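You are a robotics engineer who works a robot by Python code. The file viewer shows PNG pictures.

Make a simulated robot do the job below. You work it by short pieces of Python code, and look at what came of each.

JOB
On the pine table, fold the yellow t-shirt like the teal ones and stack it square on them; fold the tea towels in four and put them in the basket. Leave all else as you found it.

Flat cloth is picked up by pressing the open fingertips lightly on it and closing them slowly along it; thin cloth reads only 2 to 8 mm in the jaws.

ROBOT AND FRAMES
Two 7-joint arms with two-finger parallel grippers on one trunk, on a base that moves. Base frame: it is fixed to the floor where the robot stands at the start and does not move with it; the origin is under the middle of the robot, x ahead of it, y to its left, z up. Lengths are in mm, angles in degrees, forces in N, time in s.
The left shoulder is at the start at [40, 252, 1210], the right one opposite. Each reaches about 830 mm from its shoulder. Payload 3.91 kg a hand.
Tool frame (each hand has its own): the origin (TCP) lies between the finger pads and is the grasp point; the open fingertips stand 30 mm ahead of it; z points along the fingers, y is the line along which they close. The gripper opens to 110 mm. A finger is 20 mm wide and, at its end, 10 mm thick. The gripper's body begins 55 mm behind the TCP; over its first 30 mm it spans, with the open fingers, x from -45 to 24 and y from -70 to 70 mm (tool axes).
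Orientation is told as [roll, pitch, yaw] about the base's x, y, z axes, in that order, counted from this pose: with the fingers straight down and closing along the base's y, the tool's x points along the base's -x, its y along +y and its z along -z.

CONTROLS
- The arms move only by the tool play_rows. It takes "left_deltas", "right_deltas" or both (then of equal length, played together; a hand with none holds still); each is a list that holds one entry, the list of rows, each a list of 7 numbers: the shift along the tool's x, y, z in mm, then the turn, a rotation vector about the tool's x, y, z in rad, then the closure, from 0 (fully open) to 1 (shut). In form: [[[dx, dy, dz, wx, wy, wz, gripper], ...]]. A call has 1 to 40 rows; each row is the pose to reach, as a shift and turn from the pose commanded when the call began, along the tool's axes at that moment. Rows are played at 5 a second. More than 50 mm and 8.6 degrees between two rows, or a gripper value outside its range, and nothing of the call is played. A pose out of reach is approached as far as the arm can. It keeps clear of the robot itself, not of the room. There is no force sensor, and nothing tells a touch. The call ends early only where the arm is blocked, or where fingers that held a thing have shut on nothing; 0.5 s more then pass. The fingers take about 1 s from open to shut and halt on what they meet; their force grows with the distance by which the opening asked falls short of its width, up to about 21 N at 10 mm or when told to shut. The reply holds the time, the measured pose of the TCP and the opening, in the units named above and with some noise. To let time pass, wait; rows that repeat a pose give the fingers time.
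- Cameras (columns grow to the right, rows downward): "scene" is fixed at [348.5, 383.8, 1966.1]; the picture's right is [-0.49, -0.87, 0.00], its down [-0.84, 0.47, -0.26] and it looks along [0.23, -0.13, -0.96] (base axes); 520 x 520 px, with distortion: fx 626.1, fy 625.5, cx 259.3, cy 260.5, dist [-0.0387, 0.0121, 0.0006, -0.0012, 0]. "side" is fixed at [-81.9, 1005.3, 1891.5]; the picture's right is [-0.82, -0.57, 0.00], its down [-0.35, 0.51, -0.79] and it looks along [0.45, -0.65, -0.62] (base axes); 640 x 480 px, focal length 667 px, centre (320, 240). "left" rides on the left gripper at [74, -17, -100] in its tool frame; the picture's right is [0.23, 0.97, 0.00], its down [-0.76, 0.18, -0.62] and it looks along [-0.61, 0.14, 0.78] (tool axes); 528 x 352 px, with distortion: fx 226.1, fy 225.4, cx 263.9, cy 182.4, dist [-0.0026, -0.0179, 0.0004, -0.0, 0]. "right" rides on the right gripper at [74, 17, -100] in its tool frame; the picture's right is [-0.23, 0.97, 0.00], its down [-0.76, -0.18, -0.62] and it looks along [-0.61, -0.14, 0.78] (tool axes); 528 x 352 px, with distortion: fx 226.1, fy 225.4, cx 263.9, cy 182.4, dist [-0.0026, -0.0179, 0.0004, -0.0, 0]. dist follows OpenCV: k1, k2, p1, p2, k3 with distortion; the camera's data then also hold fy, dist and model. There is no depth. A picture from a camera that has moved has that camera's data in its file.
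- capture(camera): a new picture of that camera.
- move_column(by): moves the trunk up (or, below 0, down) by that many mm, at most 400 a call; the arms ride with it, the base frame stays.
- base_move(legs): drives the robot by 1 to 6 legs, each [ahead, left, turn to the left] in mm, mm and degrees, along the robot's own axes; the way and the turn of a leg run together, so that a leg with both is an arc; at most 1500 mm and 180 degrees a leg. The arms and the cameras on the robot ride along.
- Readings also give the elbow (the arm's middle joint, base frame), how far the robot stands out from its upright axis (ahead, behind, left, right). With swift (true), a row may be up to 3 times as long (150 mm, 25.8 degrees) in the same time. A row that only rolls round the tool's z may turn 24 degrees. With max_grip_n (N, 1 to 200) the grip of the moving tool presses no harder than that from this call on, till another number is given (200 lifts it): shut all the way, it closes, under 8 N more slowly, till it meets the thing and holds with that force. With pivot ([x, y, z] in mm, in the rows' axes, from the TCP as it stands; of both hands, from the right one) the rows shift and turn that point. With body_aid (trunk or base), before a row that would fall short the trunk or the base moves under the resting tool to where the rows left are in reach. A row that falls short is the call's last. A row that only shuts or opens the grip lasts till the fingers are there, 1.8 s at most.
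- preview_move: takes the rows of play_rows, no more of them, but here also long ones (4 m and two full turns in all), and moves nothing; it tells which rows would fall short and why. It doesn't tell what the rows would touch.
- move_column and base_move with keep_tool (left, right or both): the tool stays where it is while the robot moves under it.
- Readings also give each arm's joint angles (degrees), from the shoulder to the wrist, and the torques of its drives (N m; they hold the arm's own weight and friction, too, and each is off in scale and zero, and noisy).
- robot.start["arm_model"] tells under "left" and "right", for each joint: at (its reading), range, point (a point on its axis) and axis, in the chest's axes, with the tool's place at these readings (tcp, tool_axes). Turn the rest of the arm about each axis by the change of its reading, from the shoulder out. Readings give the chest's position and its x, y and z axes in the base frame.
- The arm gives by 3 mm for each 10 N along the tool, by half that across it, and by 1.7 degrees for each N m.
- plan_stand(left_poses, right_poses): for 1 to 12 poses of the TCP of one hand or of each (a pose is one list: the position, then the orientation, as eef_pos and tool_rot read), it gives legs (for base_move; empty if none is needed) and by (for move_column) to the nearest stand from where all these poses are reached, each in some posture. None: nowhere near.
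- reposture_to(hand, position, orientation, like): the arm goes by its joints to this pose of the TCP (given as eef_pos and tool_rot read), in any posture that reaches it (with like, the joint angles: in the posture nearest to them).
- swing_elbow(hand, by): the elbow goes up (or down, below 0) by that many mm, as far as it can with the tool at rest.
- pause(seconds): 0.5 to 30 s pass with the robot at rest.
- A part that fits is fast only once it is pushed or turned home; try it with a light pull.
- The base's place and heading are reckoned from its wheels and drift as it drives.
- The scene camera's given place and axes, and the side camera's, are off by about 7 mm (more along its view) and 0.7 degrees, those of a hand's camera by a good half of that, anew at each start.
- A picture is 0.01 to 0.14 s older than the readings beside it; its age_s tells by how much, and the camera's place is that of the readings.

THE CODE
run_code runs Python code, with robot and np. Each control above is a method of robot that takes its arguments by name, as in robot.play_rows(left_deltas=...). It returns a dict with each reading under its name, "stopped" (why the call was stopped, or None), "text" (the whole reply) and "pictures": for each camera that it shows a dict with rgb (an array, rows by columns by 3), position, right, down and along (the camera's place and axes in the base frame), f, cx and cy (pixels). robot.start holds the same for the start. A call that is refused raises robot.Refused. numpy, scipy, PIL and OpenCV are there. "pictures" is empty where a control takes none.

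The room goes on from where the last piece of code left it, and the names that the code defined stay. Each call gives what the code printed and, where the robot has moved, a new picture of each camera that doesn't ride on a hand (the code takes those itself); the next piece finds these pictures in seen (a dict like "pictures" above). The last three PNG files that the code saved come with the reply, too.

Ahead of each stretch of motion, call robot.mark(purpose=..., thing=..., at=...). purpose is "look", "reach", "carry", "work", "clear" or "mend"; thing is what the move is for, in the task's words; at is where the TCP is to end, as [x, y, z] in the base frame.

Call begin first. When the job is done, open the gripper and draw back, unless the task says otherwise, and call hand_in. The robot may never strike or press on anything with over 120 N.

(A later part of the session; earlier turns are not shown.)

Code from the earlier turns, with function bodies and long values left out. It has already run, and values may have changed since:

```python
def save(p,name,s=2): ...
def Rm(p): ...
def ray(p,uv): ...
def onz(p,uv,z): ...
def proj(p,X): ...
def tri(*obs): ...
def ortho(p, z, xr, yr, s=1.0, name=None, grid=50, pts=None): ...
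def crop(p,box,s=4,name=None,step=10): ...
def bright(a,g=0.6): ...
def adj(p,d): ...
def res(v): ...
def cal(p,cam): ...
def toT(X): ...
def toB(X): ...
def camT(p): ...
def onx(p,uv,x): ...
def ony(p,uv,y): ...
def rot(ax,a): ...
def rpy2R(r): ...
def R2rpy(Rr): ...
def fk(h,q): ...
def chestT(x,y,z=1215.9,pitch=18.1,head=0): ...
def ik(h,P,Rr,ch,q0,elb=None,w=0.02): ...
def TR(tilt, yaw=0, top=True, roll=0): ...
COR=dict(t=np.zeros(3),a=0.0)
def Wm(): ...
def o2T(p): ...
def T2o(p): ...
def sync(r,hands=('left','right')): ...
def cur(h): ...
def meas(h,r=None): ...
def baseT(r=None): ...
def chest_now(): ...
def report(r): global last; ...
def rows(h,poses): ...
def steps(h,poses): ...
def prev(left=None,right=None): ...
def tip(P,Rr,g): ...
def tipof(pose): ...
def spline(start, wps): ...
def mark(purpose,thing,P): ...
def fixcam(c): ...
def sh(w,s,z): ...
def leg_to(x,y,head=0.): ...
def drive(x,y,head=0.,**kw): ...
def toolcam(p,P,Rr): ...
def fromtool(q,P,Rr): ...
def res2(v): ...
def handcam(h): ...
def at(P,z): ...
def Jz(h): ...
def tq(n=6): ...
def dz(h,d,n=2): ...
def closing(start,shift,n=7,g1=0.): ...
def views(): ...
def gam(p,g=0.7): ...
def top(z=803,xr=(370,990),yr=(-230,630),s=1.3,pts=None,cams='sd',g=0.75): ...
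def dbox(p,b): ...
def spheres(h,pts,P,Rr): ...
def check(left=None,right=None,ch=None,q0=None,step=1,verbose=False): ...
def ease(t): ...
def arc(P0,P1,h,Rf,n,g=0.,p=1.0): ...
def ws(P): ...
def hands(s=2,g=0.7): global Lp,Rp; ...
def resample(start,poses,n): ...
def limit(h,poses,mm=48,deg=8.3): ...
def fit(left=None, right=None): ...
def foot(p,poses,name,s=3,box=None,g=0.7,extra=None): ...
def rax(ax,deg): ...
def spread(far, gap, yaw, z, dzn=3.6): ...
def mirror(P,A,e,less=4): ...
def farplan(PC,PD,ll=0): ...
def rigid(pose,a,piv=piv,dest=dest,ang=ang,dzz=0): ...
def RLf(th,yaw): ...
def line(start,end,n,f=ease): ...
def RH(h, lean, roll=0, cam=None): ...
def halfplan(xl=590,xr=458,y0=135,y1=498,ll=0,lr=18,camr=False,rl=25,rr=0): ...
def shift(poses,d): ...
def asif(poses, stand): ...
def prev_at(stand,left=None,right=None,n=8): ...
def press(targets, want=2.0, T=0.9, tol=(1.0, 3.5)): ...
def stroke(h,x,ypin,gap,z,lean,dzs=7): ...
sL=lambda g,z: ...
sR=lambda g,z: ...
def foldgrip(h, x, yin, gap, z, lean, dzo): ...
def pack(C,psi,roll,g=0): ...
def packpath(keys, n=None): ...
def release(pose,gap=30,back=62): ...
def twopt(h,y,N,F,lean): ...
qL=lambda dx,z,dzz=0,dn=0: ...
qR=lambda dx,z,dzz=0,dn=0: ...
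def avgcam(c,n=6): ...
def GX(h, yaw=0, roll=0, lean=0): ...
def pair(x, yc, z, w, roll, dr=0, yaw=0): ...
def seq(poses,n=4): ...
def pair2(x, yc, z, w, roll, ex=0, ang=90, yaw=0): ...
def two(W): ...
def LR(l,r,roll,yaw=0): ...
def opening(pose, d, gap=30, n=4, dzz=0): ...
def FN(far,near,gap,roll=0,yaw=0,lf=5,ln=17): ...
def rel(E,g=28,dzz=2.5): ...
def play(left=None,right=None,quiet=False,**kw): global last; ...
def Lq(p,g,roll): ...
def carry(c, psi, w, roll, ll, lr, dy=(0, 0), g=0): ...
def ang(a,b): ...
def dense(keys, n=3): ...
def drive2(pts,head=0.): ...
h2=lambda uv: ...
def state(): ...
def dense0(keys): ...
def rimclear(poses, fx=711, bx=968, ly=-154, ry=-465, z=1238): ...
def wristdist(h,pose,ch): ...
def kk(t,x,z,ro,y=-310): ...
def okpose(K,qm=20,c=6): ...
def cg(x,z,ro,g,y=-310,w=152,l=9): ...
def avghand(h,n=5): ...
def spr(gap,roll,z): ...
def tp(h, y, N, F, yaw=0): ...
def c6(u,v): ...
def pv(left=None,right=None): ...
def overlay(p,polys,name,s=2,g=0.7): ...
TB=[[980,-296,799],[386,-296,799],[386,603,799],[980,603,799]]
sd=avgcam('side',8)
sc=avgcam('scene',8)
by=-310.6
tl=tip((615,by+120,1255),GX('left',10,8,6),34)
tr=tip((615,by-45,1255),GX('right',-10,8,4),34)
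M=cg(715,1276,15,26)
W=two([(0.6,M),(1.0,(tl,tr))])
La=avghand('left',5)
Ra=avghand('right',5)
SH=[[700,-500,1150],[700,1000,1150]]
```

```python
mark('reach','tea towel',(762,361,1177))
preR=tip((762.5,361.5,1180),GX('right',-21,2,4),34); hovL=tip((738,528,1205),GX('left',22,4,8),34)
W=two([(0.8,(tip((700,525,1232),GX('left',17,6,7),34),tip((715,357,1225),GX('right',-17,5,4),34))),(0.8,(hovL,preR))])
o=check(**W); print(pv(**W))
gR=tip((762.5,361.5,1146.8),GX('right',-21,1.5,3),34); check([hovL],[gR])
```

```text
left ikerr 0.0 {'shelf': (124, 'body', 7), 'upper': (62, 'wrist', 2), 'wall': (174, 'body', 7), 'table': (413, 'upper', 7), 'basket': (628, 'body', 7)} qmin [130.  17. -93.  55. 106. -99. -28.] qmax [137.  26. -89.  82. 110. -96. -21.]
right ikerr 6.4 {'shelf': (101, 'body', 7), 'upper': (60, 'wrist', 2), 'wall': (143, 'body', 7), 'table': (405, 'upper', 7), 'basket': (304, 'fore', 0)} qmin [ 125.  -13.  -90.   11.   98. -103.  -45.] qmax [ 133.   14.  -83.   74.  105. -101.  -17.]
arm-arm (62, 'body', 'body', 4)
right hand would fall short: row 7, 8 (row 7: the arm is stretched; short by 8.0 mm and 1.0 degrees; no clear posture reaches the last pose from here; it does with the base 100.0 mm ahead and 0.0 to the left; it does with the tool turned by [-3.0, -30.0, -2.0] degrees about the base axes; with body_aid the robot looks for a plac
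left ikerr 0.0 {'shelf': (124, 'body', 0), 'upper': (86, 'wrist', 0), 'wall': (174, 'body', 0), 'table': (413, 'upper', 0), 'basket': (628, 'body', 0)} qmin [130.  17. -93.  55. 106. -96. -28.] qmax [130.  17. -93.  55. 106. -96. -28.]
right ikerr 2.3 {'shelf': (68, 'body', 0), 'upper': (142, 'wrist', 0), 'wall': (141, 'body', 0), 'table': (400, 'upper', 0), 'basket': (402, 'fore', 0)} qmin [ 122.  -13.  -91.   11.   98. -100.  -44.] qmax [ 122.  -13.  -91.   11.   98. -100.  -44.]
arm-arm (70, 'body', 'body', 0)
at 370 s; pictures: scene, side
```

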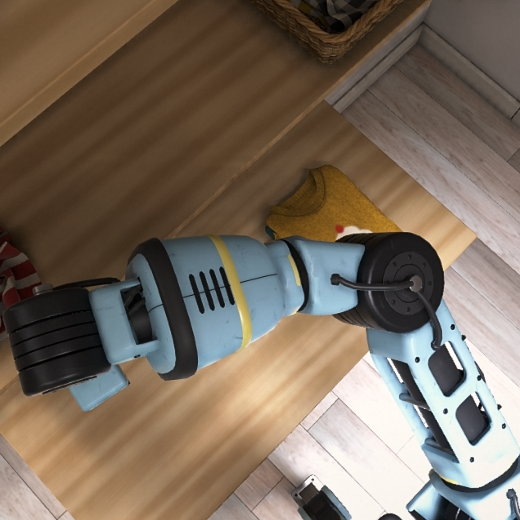

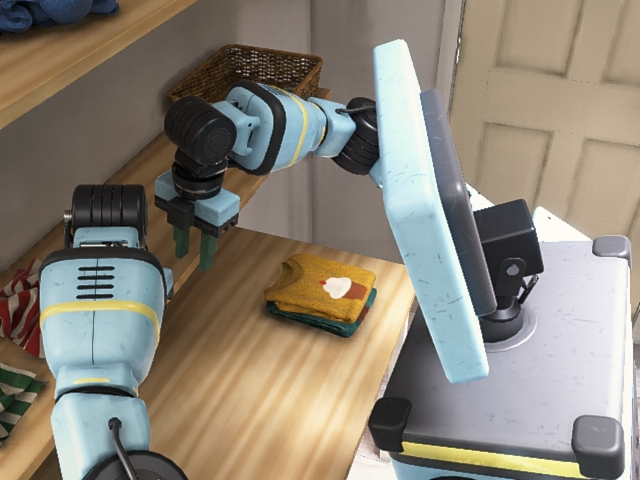

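```python
for le in (6,8,10):
    gR=tip((762.5,361.5,1146.8),GX('right',-21,1.5,le),34); gL=tip((752,471,1147.2),GX('left',28,1.5,le),34)
    o=check([gL],[gR])
print(pv(right=spline(cur('right'),[(0.8,tip((715,357,1225),GX('right',-17,7,6),34)),(0.8,tip((762.5,361.5,1175),GX('right',-21,4,8),34)),(0.6,tip((762.5,361.5,1146.8),GX('right',-21,1.5,8),34))])))
```

```text
left ikerr 0.0 {'shelf': (68, 'body', 0), 'upper': (142, 'wrist', 0), 'wall': (156, 'body', 0), 'table': (405, 'upper', 0), 'basket': (560, 'body', 0)} qmin [124.   6. -95.  45. 105. -93. -22.] qmax [124.   6. -95.  45. 105. -93. -22.]
right ikerr 0.1 {'shelf': (68, 'body', 0), 'upper': (142, 'wrist', 0), 'wall': (143, 'body', 0), 'table': (400, 'upper', 0), 'basket': (367, 'fore', 0)} qmin [122.  -6. -89.  24.  99. -97. -38.] qmax [122.  -6. -89.  24.  99. -97. -38.]
arm-arm (-2, 'body', 'body', 0)
left ikerr 0.0 {'shelf': (68, 'body', 0), 'upper': (143, 'wrist', 0), 'wall': (158, 'body', 0), 'table': (405, 'upper', 0), 'basket': (564, 'body', 0)} qmin [124.   8. -95.  48. 105. -91. -21.] qmax [124.   8. -95.  48. 105. -91. -21.]
right ikerr 0.0 {'shelf': (68, 'body', 0), 'upper': (143, 'wrist', 0), 'wall': (145, 'body', 0), 'table': (399, 'upper', 0), 'basket': (350, 'fore', 0)} qmin [121.  -3. -88.  30. 100. -95. -35.] qmax [121.  -3. -88.  30. 100. -95. -35.]
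arm-arm (5, 'body', 'body', 0)
left ikerr 0.0 {'shelf': (68, 'body', 0), 'upper': (144, 'wrist', 0), 'wall': (160, 'body', 0), 'table': (405, 'upper', 0), 'basket': (568, 'body', 0)} qmin [124.  10. -94.  51. 105. -89. -20.] qmax [124.  10. -94.  51. 105. -89. -20.]
right ikerr 0.0 {'shelf': (68, 'body', 0), 'upper': (145, 'wrist', 0), 'wall': (146, 'body', 0), 'table': (399, 'upper', 0), 'basket': (336, 'fore', 0)} qmin [121.  -0. -88.  35. 100. -93. -33.] qmax [121.  -0. -88.  35. 100. -93. -33.]
arm-arm (13, 'body', 'body', 0)
every row is in reach
at 370 s; pictures: scene, side
```

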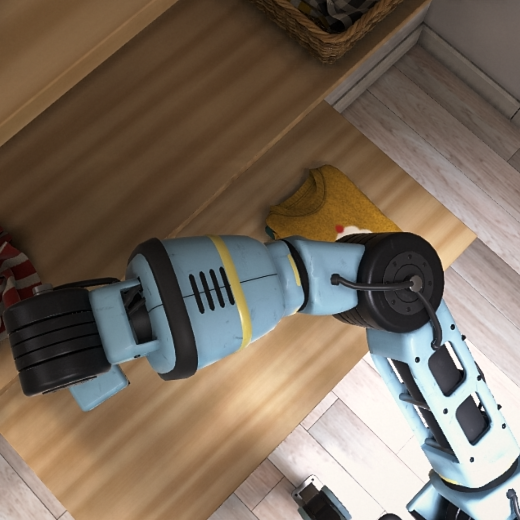

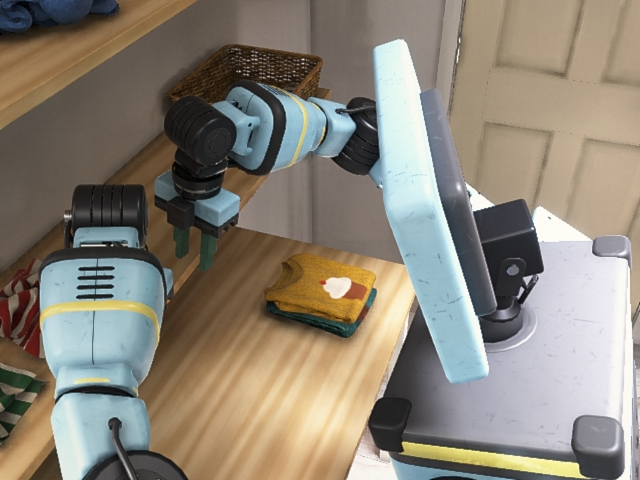

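```python
preR=tip((762.5,361.5,1175),GX('right',-21,4,8),34)
W=two([(0.8,(tip((700,525,1232),GX('left',17,6,7),34),tip((715,357,1222),GX('right',-17,7,6),34))),(0.8,(hovL,preR))])
play(**W)
La=avghand('left',4); Ra=avghand('right',4)
ortho(gam(Ra,0.7),1151,(720,830),(320,420),8,'o.png',grid=10); save(gam(La,0.7),'l.png',2); save(gam(Ra,0.7),'r.png',2)
```

```text
t 372.4 stopped None base [128.4 403.3  -0.6] chest z 1219.9
  left tip [ 737.8  528.8 1205.1] err [-0.2  0.7  0.1] ang 0.2 gap 33.0 elb [ 469.  721. 1336.] q [130  17 -93  55 106 -96 -28] tq [19.93, 0.71, 5.3, -1.18, -0.1, 0.24, 0.15]
  right tip [ 761.8  362.5 1174.6] err [-0.7  0.9 -0.4] ang 0.1 gap 33.7 elb [ 476.  195. 1307.] q [123  -3 -85  31  96 -97 -34] tq [20.4, 2.14, 5.1, 0.92, -0.04, 0.08, -0.24]
at 372 s; pictures: scene, side, o.png, l.png, r.png
```

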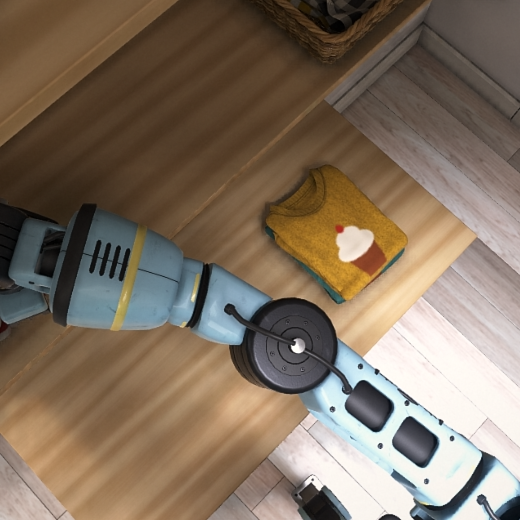

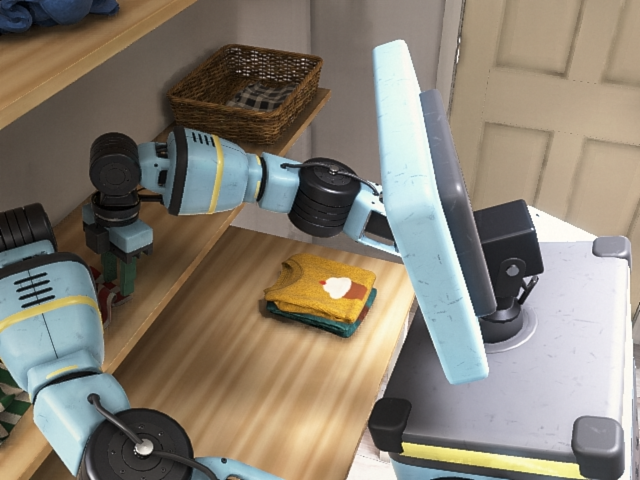

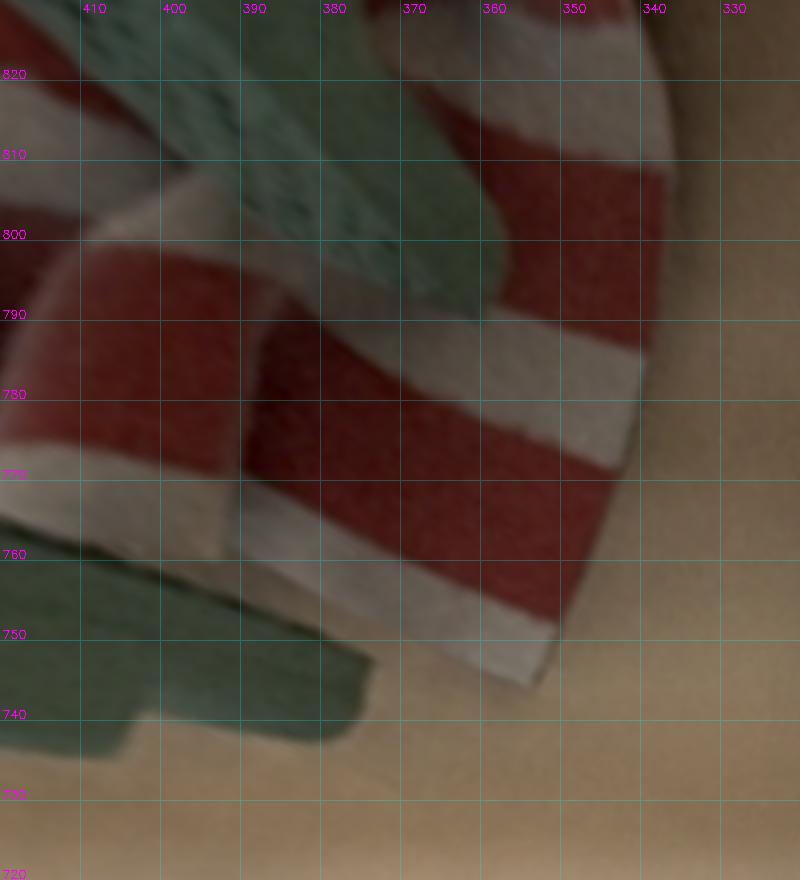

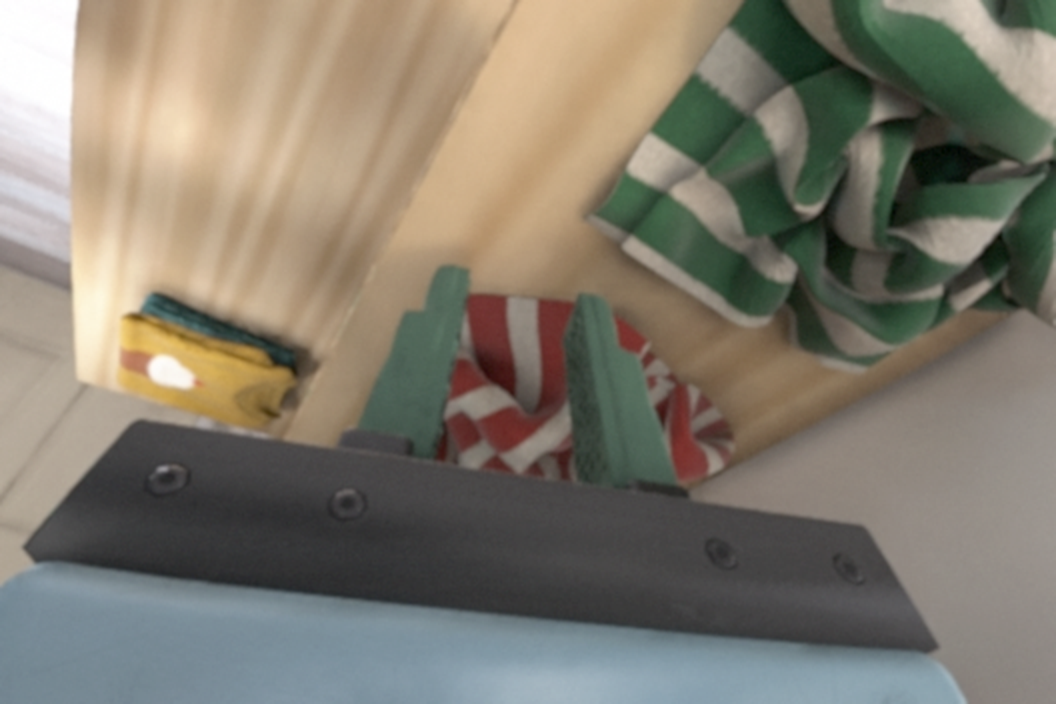

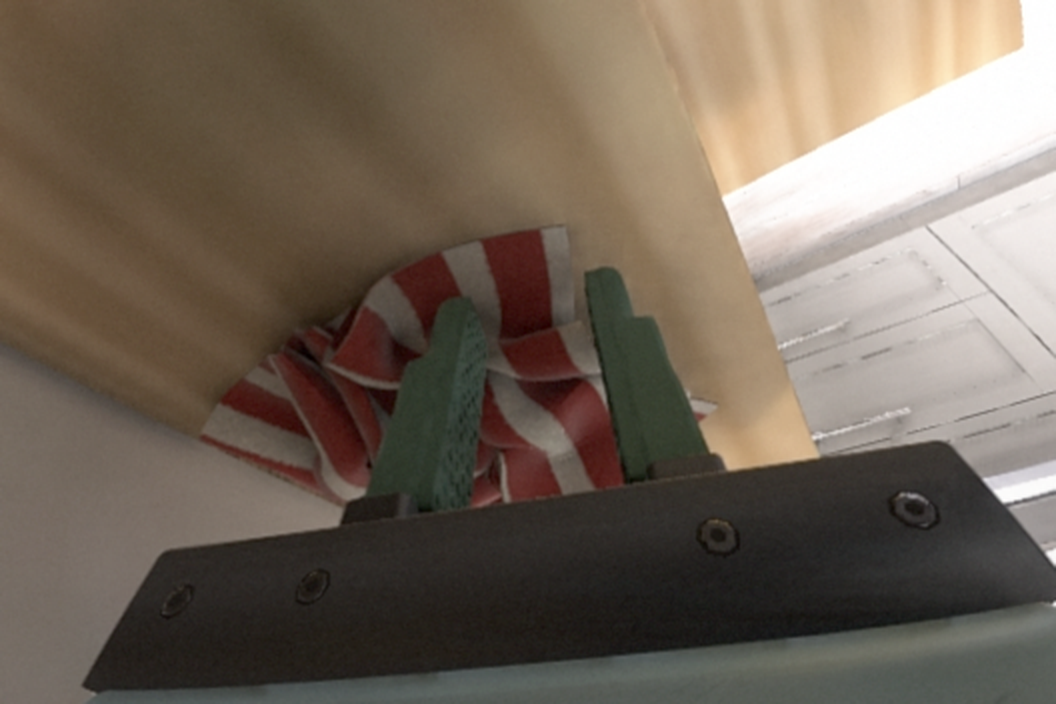

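```python
def rollfor(g,th,cap=7): return min(cap,np.degrees(np.arcsin(th/(g+10))))
def pinchrows(h,c,yaw,lean,gap,shift,th=1.2,sgn=1,n=7):
    # sgn +1: the inner finger is the one on the hand's local +x side
    d=rot('z',yaw)@np.array([sgn,0,0.]); out=[]
    for a in np.linspace(0,1,n+1):
        g=gap*(1-a); out.append(tip(np.array(c,float)+d*shift*a,GX(h,yaw,sgn*rollfor(max(g,4*th),th),lean),g))
    return out
PR=pinchrows('right',(764,363,1147.4),-23.5,7,34,13)
Rs=line(cur('right'),PR[0],5); print(pv(right=Rs+PR[1:]))
play(right=Rs); Ra=handcam('right'); save(gam(Ra,0.6),'r.png',2)
```

```text
every row is in reach
t 373.9 stopped None base [128.4 403.3  -0.6] chest z 1220.0
  left tip [ 737.6  529.  1204.8] err [-0.4  0.9 -0.2] ang 0.3 gap 33.0 elb [ 469.  721. 1336.] q [129  17 -93  55 106 -96 -28] tq [19.61, -0.18, 5.35, -1.48, -0.03, 0.16, 0.11]
  right tip [ 763.7  363.9 1150. ] err [-0.4  1.   2.6] ang 0.3 gap 34.0 elb [ 478.  212. 1294.] q [121  -6 -85  26  96 -97 -34] tq [16.62, 1.7, 3.6, 0.72, 0.12, -0.62, -0.21]
at 374 s; pictures: scene, side, r.png
```

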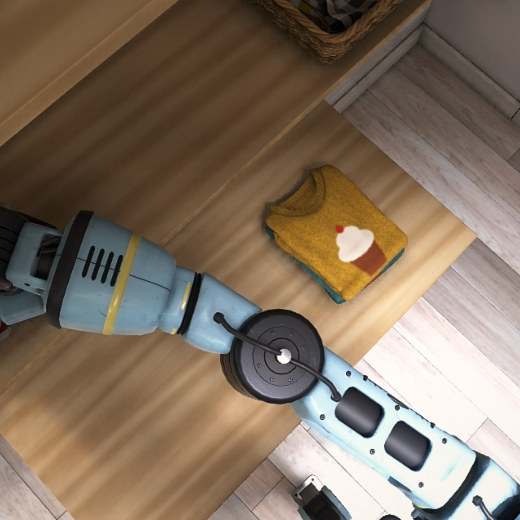

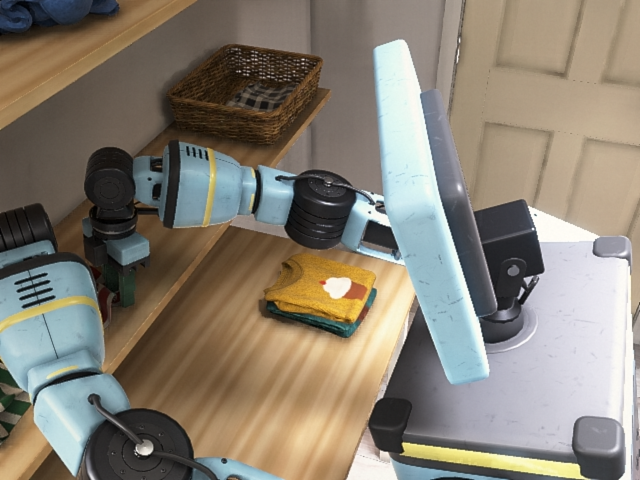

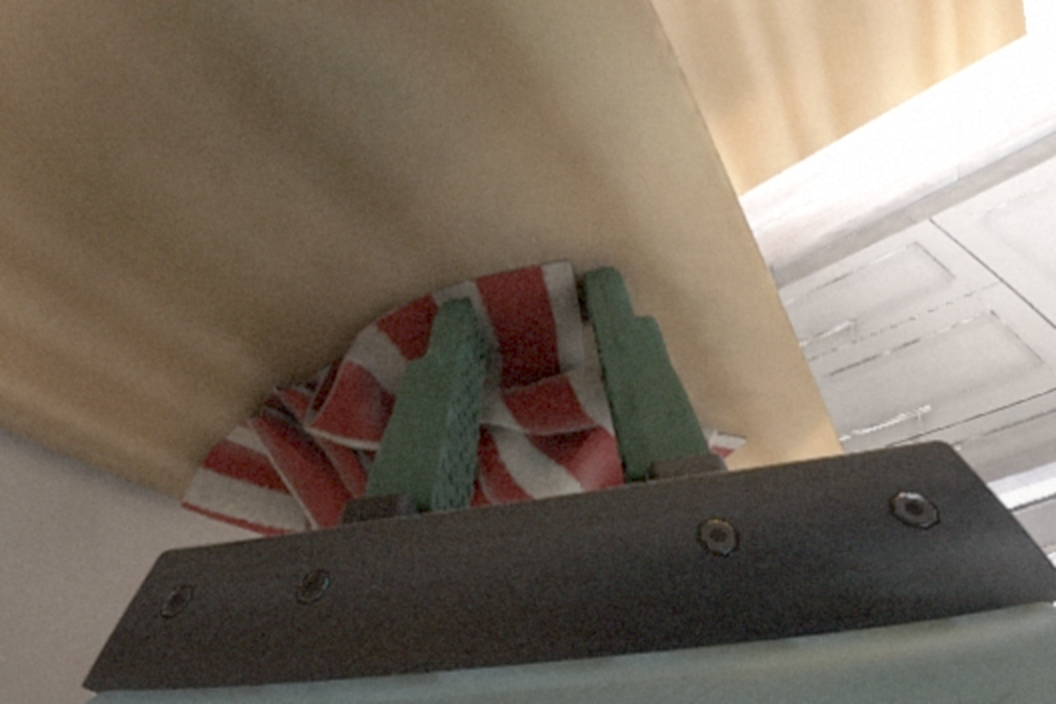

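```python
r=play(right=PR[1:]+[PR[-1]])
gp=meas('right',r)[2]; print(gp)
if gp>1.2 and not r['stopped']:
    mark('work','tea towel',(735,280,1205))
    outR=tip((742,285,1178),GX('right',-8,5,6),0); preL=tip((750,478,1183),GX('left',27,3,4),34)
    W=two([(0.6,(tip((741,518,1202),GX('left',23,4,7),34),tip((768,345,1164),GX('right',-20,6,7),0))),(1.0,(preL,outR))]); o=check(**W); print(pv(**W))
    play(**W)
    La=avghand('left',4); Ra=avghand('right',4)
    ortho(gam(La,0.8),1152,(710,830),(410,530),8,'o.png',grid=10); save(gam(La,0.7),'l.png',2); save(gam(Ra,0.7),'r.png',2)
else: hands()
```

```text
t 375.5 stopped None base [128.4 403.3  -0.6] chest z 1220.2
  left tip [ 737.   529.1 1205.2] err [-1.   1.   0.2] ang 0.3 gap 33.0 elb [ 469.  721. 1336.] q [130  17 -93  55 106 -96 -28] tq [19.97, -0.1, 5.35, -1.44, -0.04, 0.15, 0.1]
  right tip [ 774.2  359.  1150.6] err [-1.7  1.2  3.2] ang 0.3 gap 2.7 elb [ 477.  214. 1294.] q [121  -6 -86  25  94 -95 -36] tq [16.95, 1.42, 3.63, 0.63, -0.1, 0.12, -0.35]
2.7
left ikerr 0.0 {'shelf': (103, 'body', 7), 'upper': (86, 'wrist', 0), 'wall': (158, 'body', 7), 'table': (410, 'upper', 7), 'basket': (565, 'body', 7)} qmin [127.   3. -95.  39. 105. -98. -28.] qmax [129.  16. -93.  54. 106. -96. -26.]
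right ikerr 0.0 {'shelf': (69, 'body', 0), 'upper': (112, 'wrist', 7), 'wall': (139, 'body', 0), 'table': (400, 'upper', 0), 'basket': (279, 'fore', 7)} qmin [121.  -5. -86.  27.  94. -99. -42.] qmax [123.  14. -84.  52.  96. -95. -35.]
arm-arm (72, 'body', 'body', 2)
every row is in reach
t 377.5 stopped None base [128.4 403.3  -0.6] chest z 1219.8
  left tip [ 749.4  478.9 1182.9] err [-0.6  1.  -0.1] ang 0.3 gap 33.0 elb [ 480.  648. 1324.] q [127   4 -94  40 104 -98 -26] tq [20.93, 1.83, 4.07, -1.05, -0.05, 0.18, 0.13]
  right tip [ 741.8  285.3 1177.9] err [-0.1  0.2 -0.1] ang 0.3 gap 2.4 elb [ 475.  100. 1308.] q [124  14 -86  52  99 -98 -42] tq [19.42, -0.07, 7.71, 0.0, 0.11, -0.12, -0.35]
at 378 s; pictures: scene, side, o.png, l.png, r.png
```

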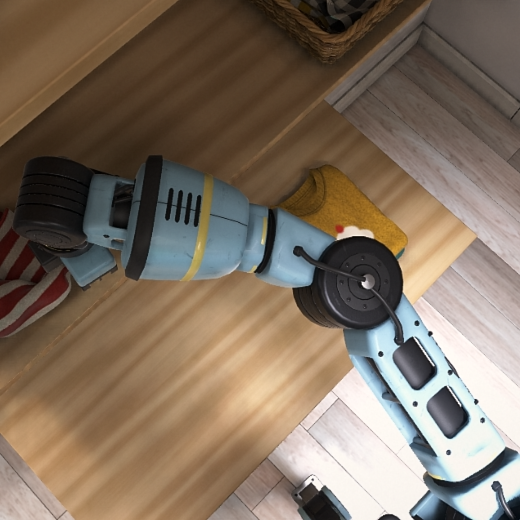

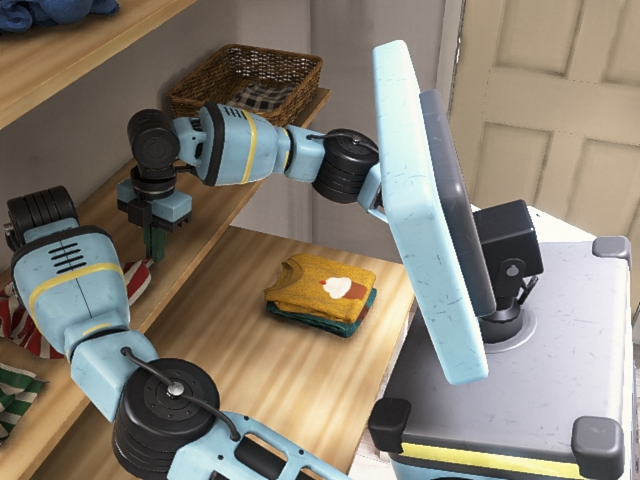

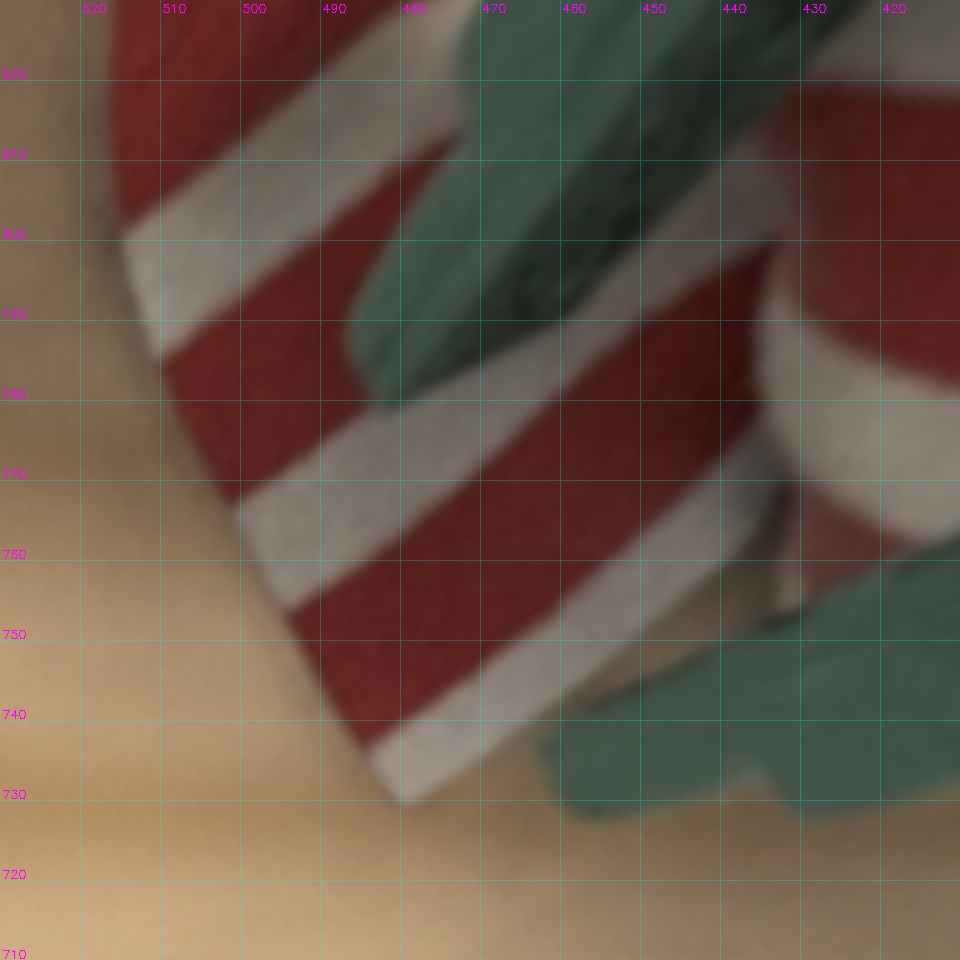

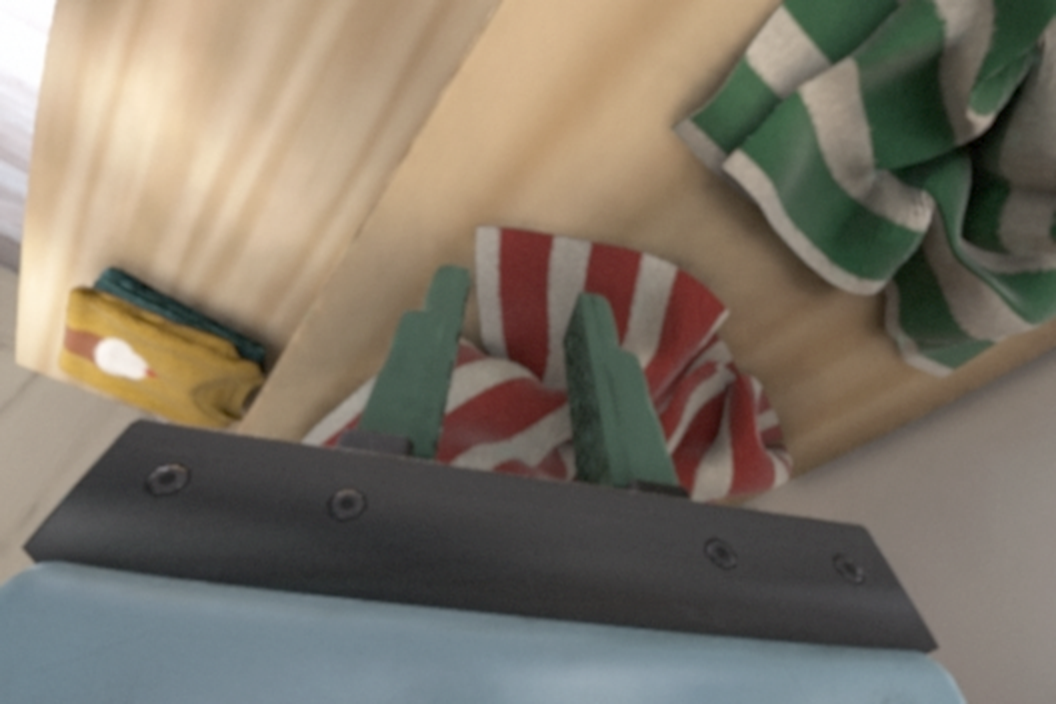

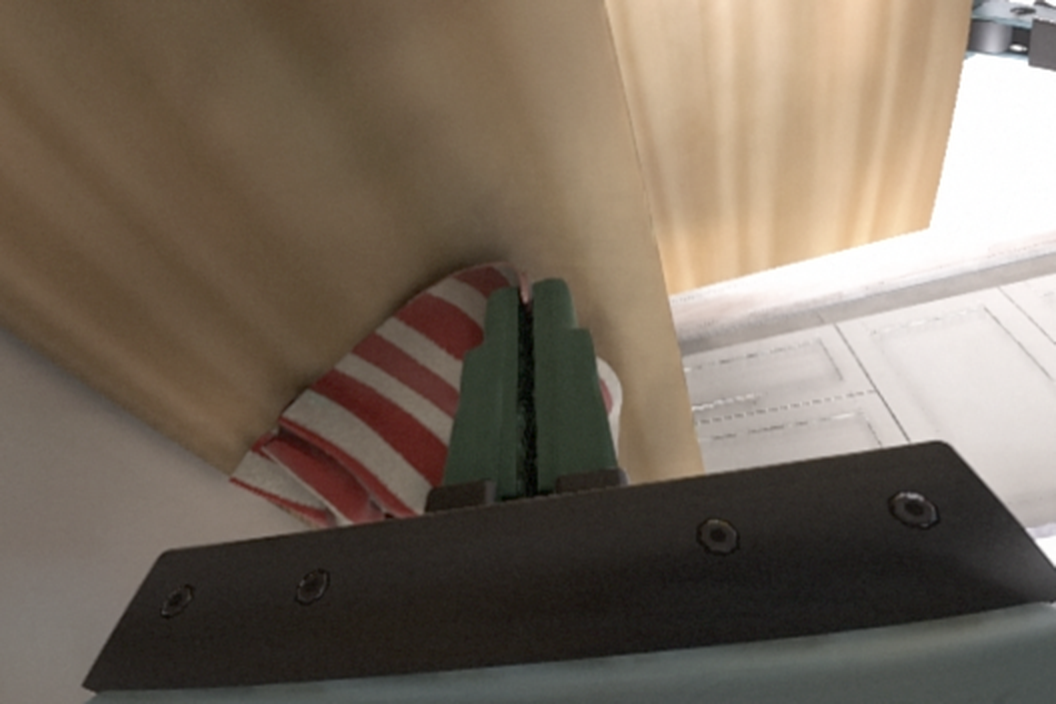

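```python
mark('reach','tea towel',(749,475,1177))
PL=pinchrows('left',(749.5,475,1147.5),34,3,34,13)
Ls=line(cur('left'),PL[0],5); print(pv(left=Ls+PL[1:]))
play(left=Ls); La=handcam('left'); save(gam(La,0.7),'l.png',2)
```

```text
every row is in reach
t 379.0 stopped None base [128.4 403.3  -0.6] chest z 1220.0
  left tip [ 748.9  476.1 1149.8] err [-0.7  1.1  2.3] ang 0.3 gap 33.3 elb [ 485.  649. 1308.] q [124   4 -94  42 103 -97 -17] tq [16.9, 0.32, 3.23, -0.91, 0.08, -0.11, 0.09]
  right tip [ 741.4  285.8 1178.1] err [-0.5  0.7  0.1] ang 0.3 gap 2.4 elb [ 475.  100. 1308.] q [124  14 -86  52  99 -98 -42] tq [19.2, 0.3, 7.25, -0.03, -0.02, 0.04, -0.32]
at 379 s; pictures: scene, side, l.png
```

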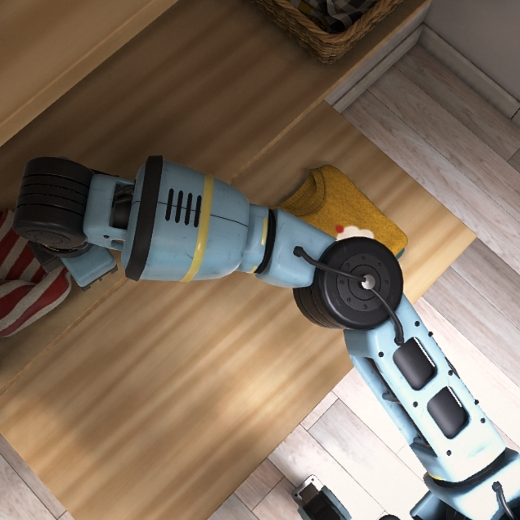

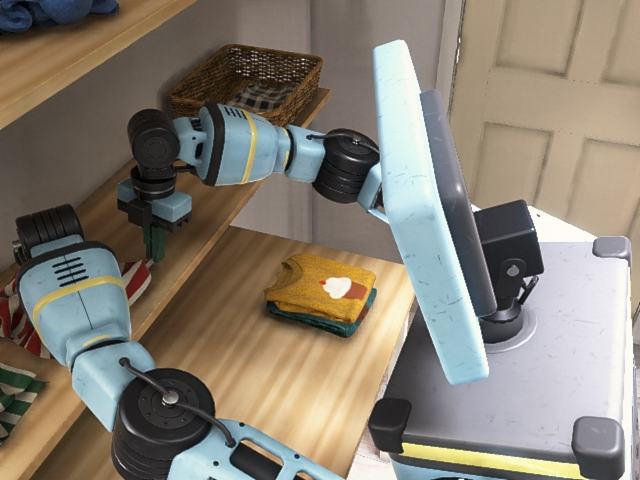

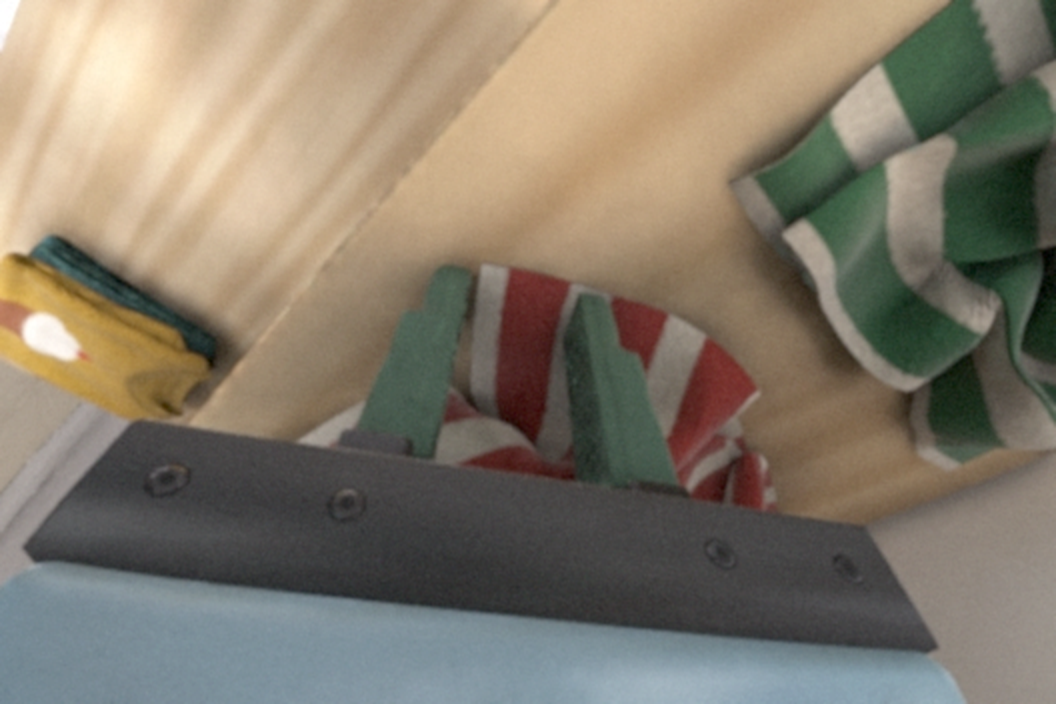

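```python
r=play(left=PL[1:]+[PL[-1]])
gp=meas('left',r)[2]; print(gp)
if gp>1.2 and not r['stopped']:
    yc=376
    k1=(tip((738,484,1205),GX('left',16,7,2),0),tip((728,272,1212),GX('right',-4,8,3),0))
    W=two([(0.8,k1),(0.8,pair2(660,yc,1275,236,12)),(1.2,pair2(545,yc,1318,258,10))]); o=check(**W); t=pv(**W); print(t)
    if 'every row' in t:
        mark('carry','tea towel',(540,505,1348)); play(**W)
hands()
```

```text
t 380.7 stopped None base [128.4 403.3  -0.6] chest z 1219.5
  left tip [ 759.   482.1 1150.2] err [-1.4 -0.2  2.7] ang 0.2 gap 2.7 elb [ 484.  648. 1313.] q [125   4 -98  42 103 -94 -18] tq [17.48, 1.93, 2.45, -1.24, -0.36, 0.31, 0.12]
  right tip [ 741.   285.7 1177.8] err [-0.9  0.7 -0.2] ang 0.3 gap 2.4 elb [ 475.  100. 1308.] q [124  14 -86  52  99 -98 -42] tq [19.94, 0.91, 7.35, 0.14, 0.05, -0.04, -0.34]
2.7
left ikerr 0.0 {'shelf': (72, 'body', 0), 'upper': (51, 'wrist', 6), 'wall': (154, 'body', 0), 'table': (406, 'upper', 0), 'basket': (560, 'body', 0)} qmin [ 126.    4.  -98.   42.  103. -106.  -35.] qmax [147.  26. -85.  90. 118. -95. -19.]
right ikerr 0.0 {'shelf': (100, 'body', 0), 'upper': (51, 'wrist', 6), 'wall': (170, 'body', 0), 'table': (404, 'upper', 0), 'basket': (281, 'fore', 1)} qmin [ 124.   14.  -86.   53.   98. -112.  -44.] qmax [141.  32. -78.  93. 114. -98. -22.]
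arm-arm (89, 'body', 'body', 0)
every row is in reach
t 384.7 stopped None base [128.4 403.3  -0.6] chest z 1219.4
  left tip [ 545.5  505.7 1318.1] err [0.5 0.7 0.1] ang 0.2 gap 2.7 elb [ 408.  772. 1413.] q [ 147   26  -85   91  117 -107  -19] tq [13.52, -0.45, 5.35, -3.6, -0.23, 0.01, 0.05]
  right tip [ 545.2  248.3 1318.2] err [0.2 1.4 0.2] ang 0.1 gap 2.4 elb [ 381.   -3. 1407.] q [ 148   33  -87   93  118 -107  -25] tq [12.08, -1.61, 7.44, -2.86, -0.16, -0.11, -0.32]
at 385 s; pictures: scene, side, l.png, r.png
```

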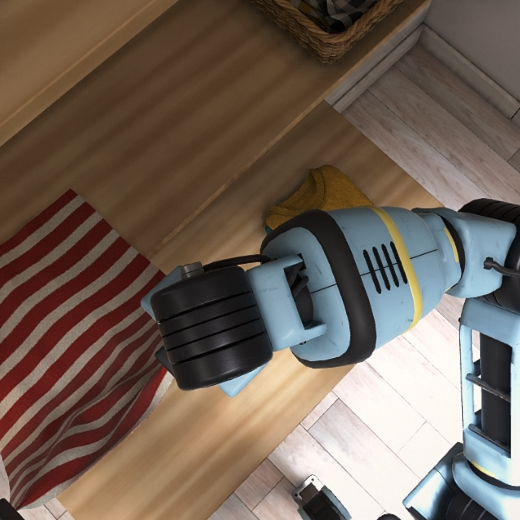

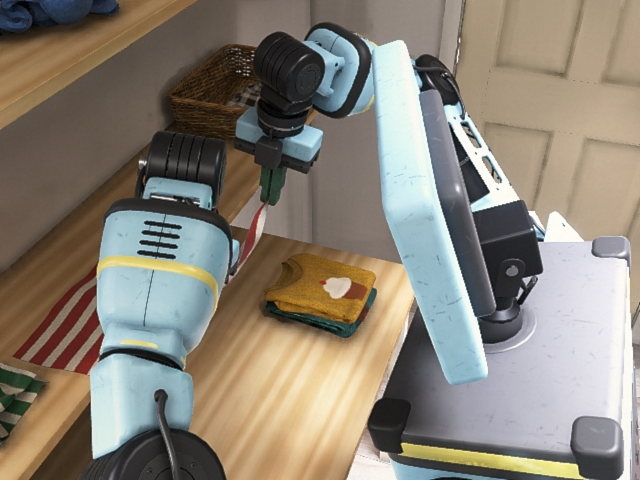

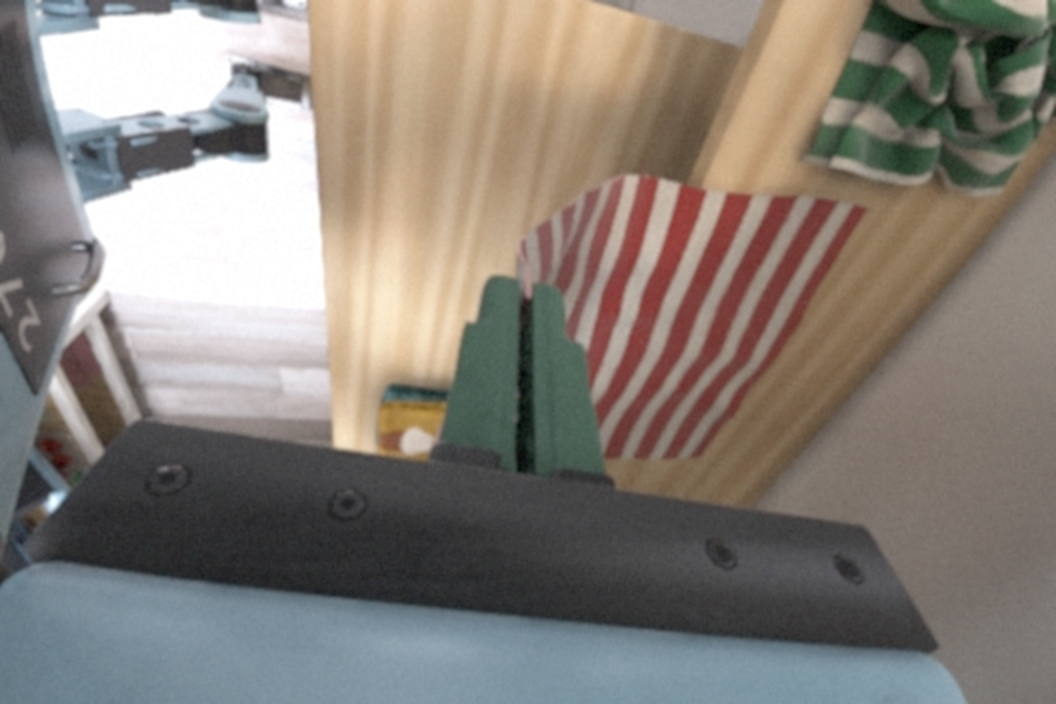

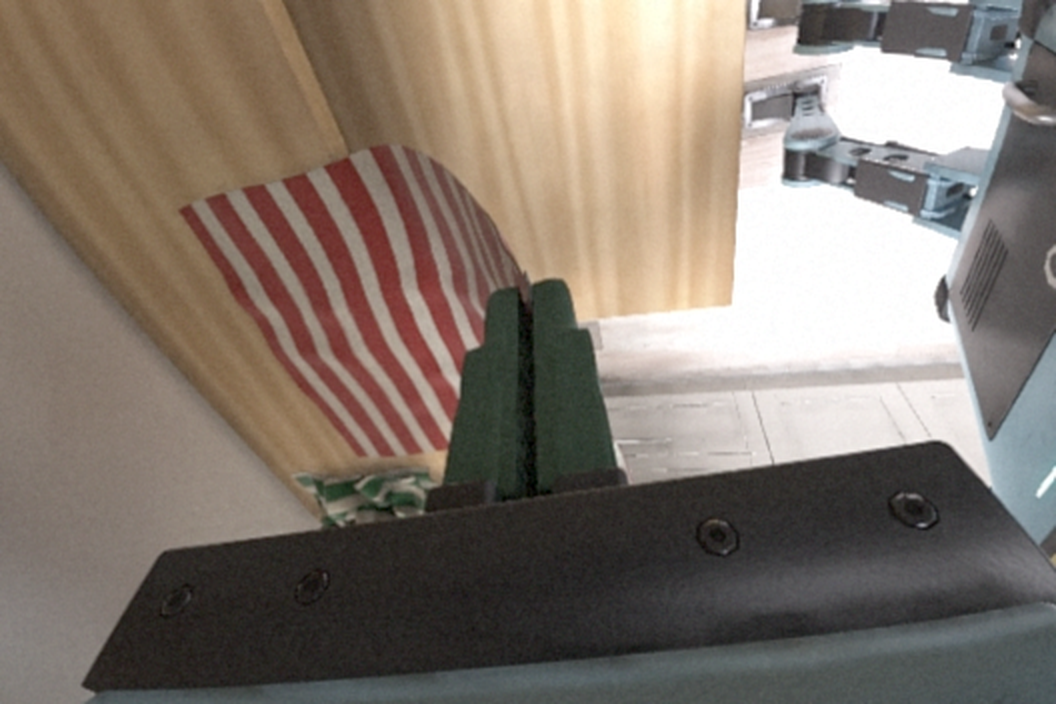

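```python
mark('carry','tea towel',(497,440,1348))
drive2([(82,340)],0.0); hands()
sd=avgcam('side',3)
```

```text
[[-46.1 -63.5   0.6]]
t 386.6 stopped None base [ 78.9 343.1   0. ] chest z 1219.4
  left tip [ 499.6  446.9 1316.7] err [0. 0. 0.] ang 0.0 gap 2.7 elb [ 358.  711. 1413.] q [ 146   26  -85   91  117 -107  -19] tq [13.62, -0.09, 5.57, -3.59, -0.12, 0.05, 0.06]
  right tip [ 502.   189.5 1317.7] err [0. 0. 0.] ang 0.0 gap 2.4 elb [ 340.  -64. 1407.] q [ 148   33  -87   94  118 -107  -25] tq [12.33, -1.35, 7.6, -2.97, -0.14, -0.16, -0.33]
at 390 s; pictures: scene, side, l.png, r.png
```

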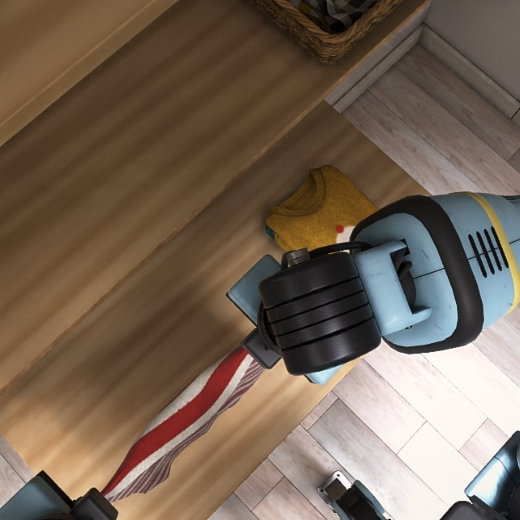

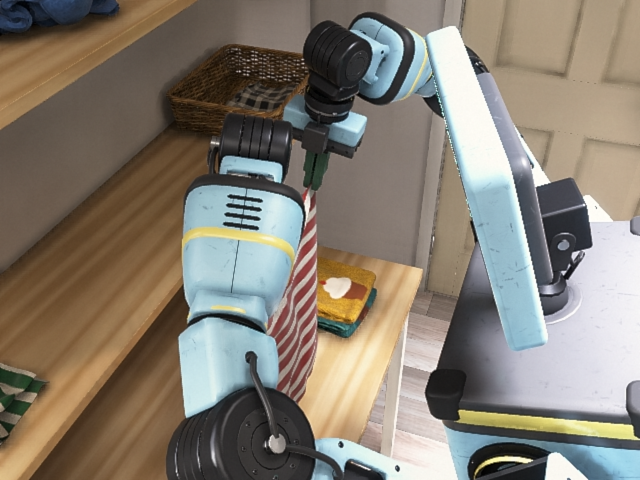

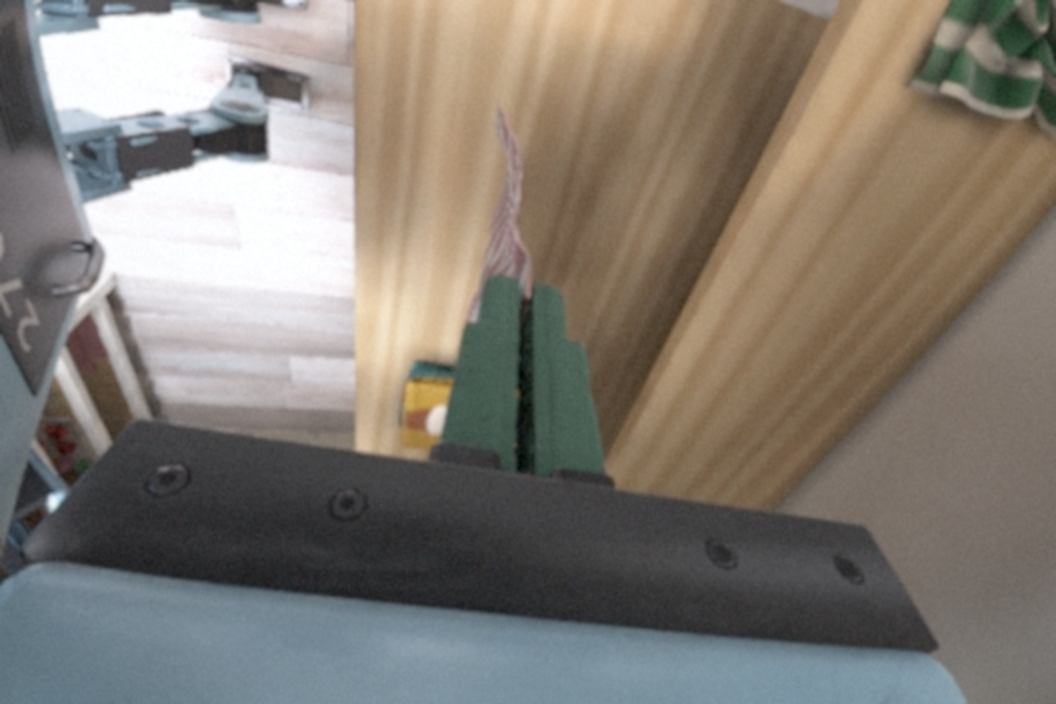

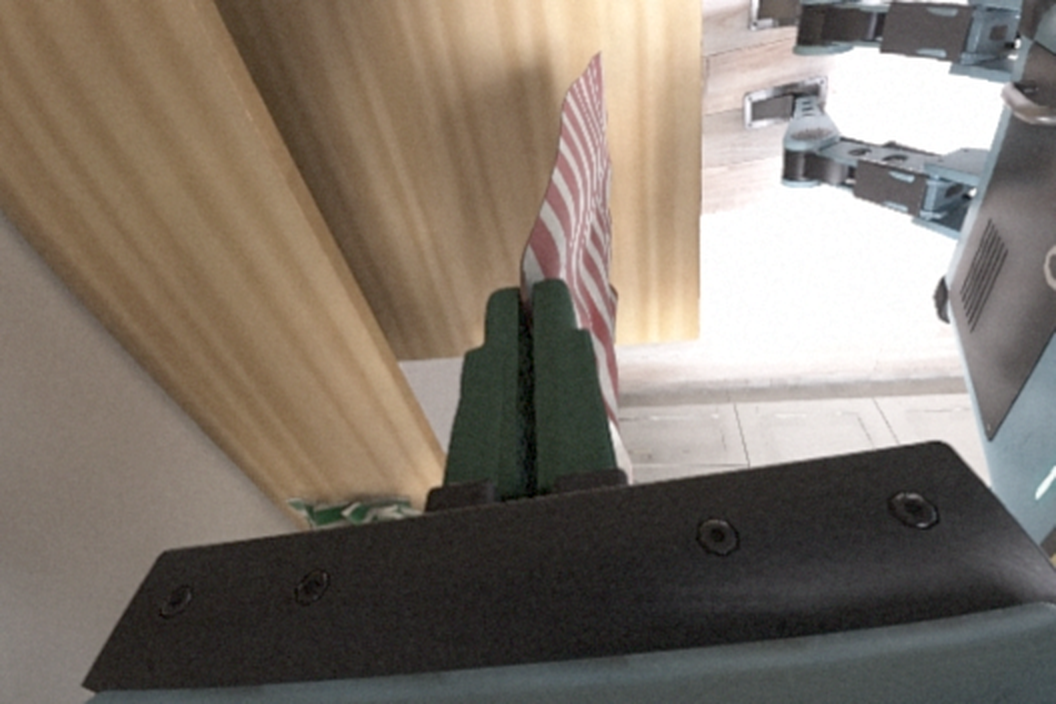

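```python
La=avghand('left',3); Ra=avghand('right',3)
print(onz(La,h2((499,105)),928).round(),onz(Ra,h2((599,53)),928).round())
overlay(La,[SH,TB],'l.png'); overlay(Ra,[SH,TB],'r.png')
yc=372
keysL=[(1.4,pair2(404,yc,1232,266,8)),(0.6,pair2(440,yc,1182,266,10)),(2.0,pair2(627,yc,996,266,28))]
W=two(keysL); o=check(**W); print(pv(**W),len(W['left']))
```

```text
[540. 441. 928.] [495. 160. 928.]
left ikerr 0.0 {'shelf': (49, 'body', 19), 'upper': (183, 'body', 0), 'wall': (331, 'body', 19), 'table': (238, 'body', 19), 'basket': (606, 'body', 0)} qmin [ 116.   27. -105.   92.   66. -106.  -18.] qmax [147.  44. -83. 125. 123. -71.  -6.]
right ikerr 0.0 {'shelf': (49, 'body', 19), 'upper': (181, 'body', 0), 'wall': (331, 'body', 19), 'table': (238, 'body', 19), 'basket': (243, 'fore', 19)} qmin [ 121.   28. -110.   95.   69. -107.  -24.] qmax [148.  33. -86. 120. 124. -68.  -2.]
arm-arm (148, 'wrist', 'wrist', 0)
every row is in reach 20
at 391 s; pictures: scene, side, l.png, r.png
```

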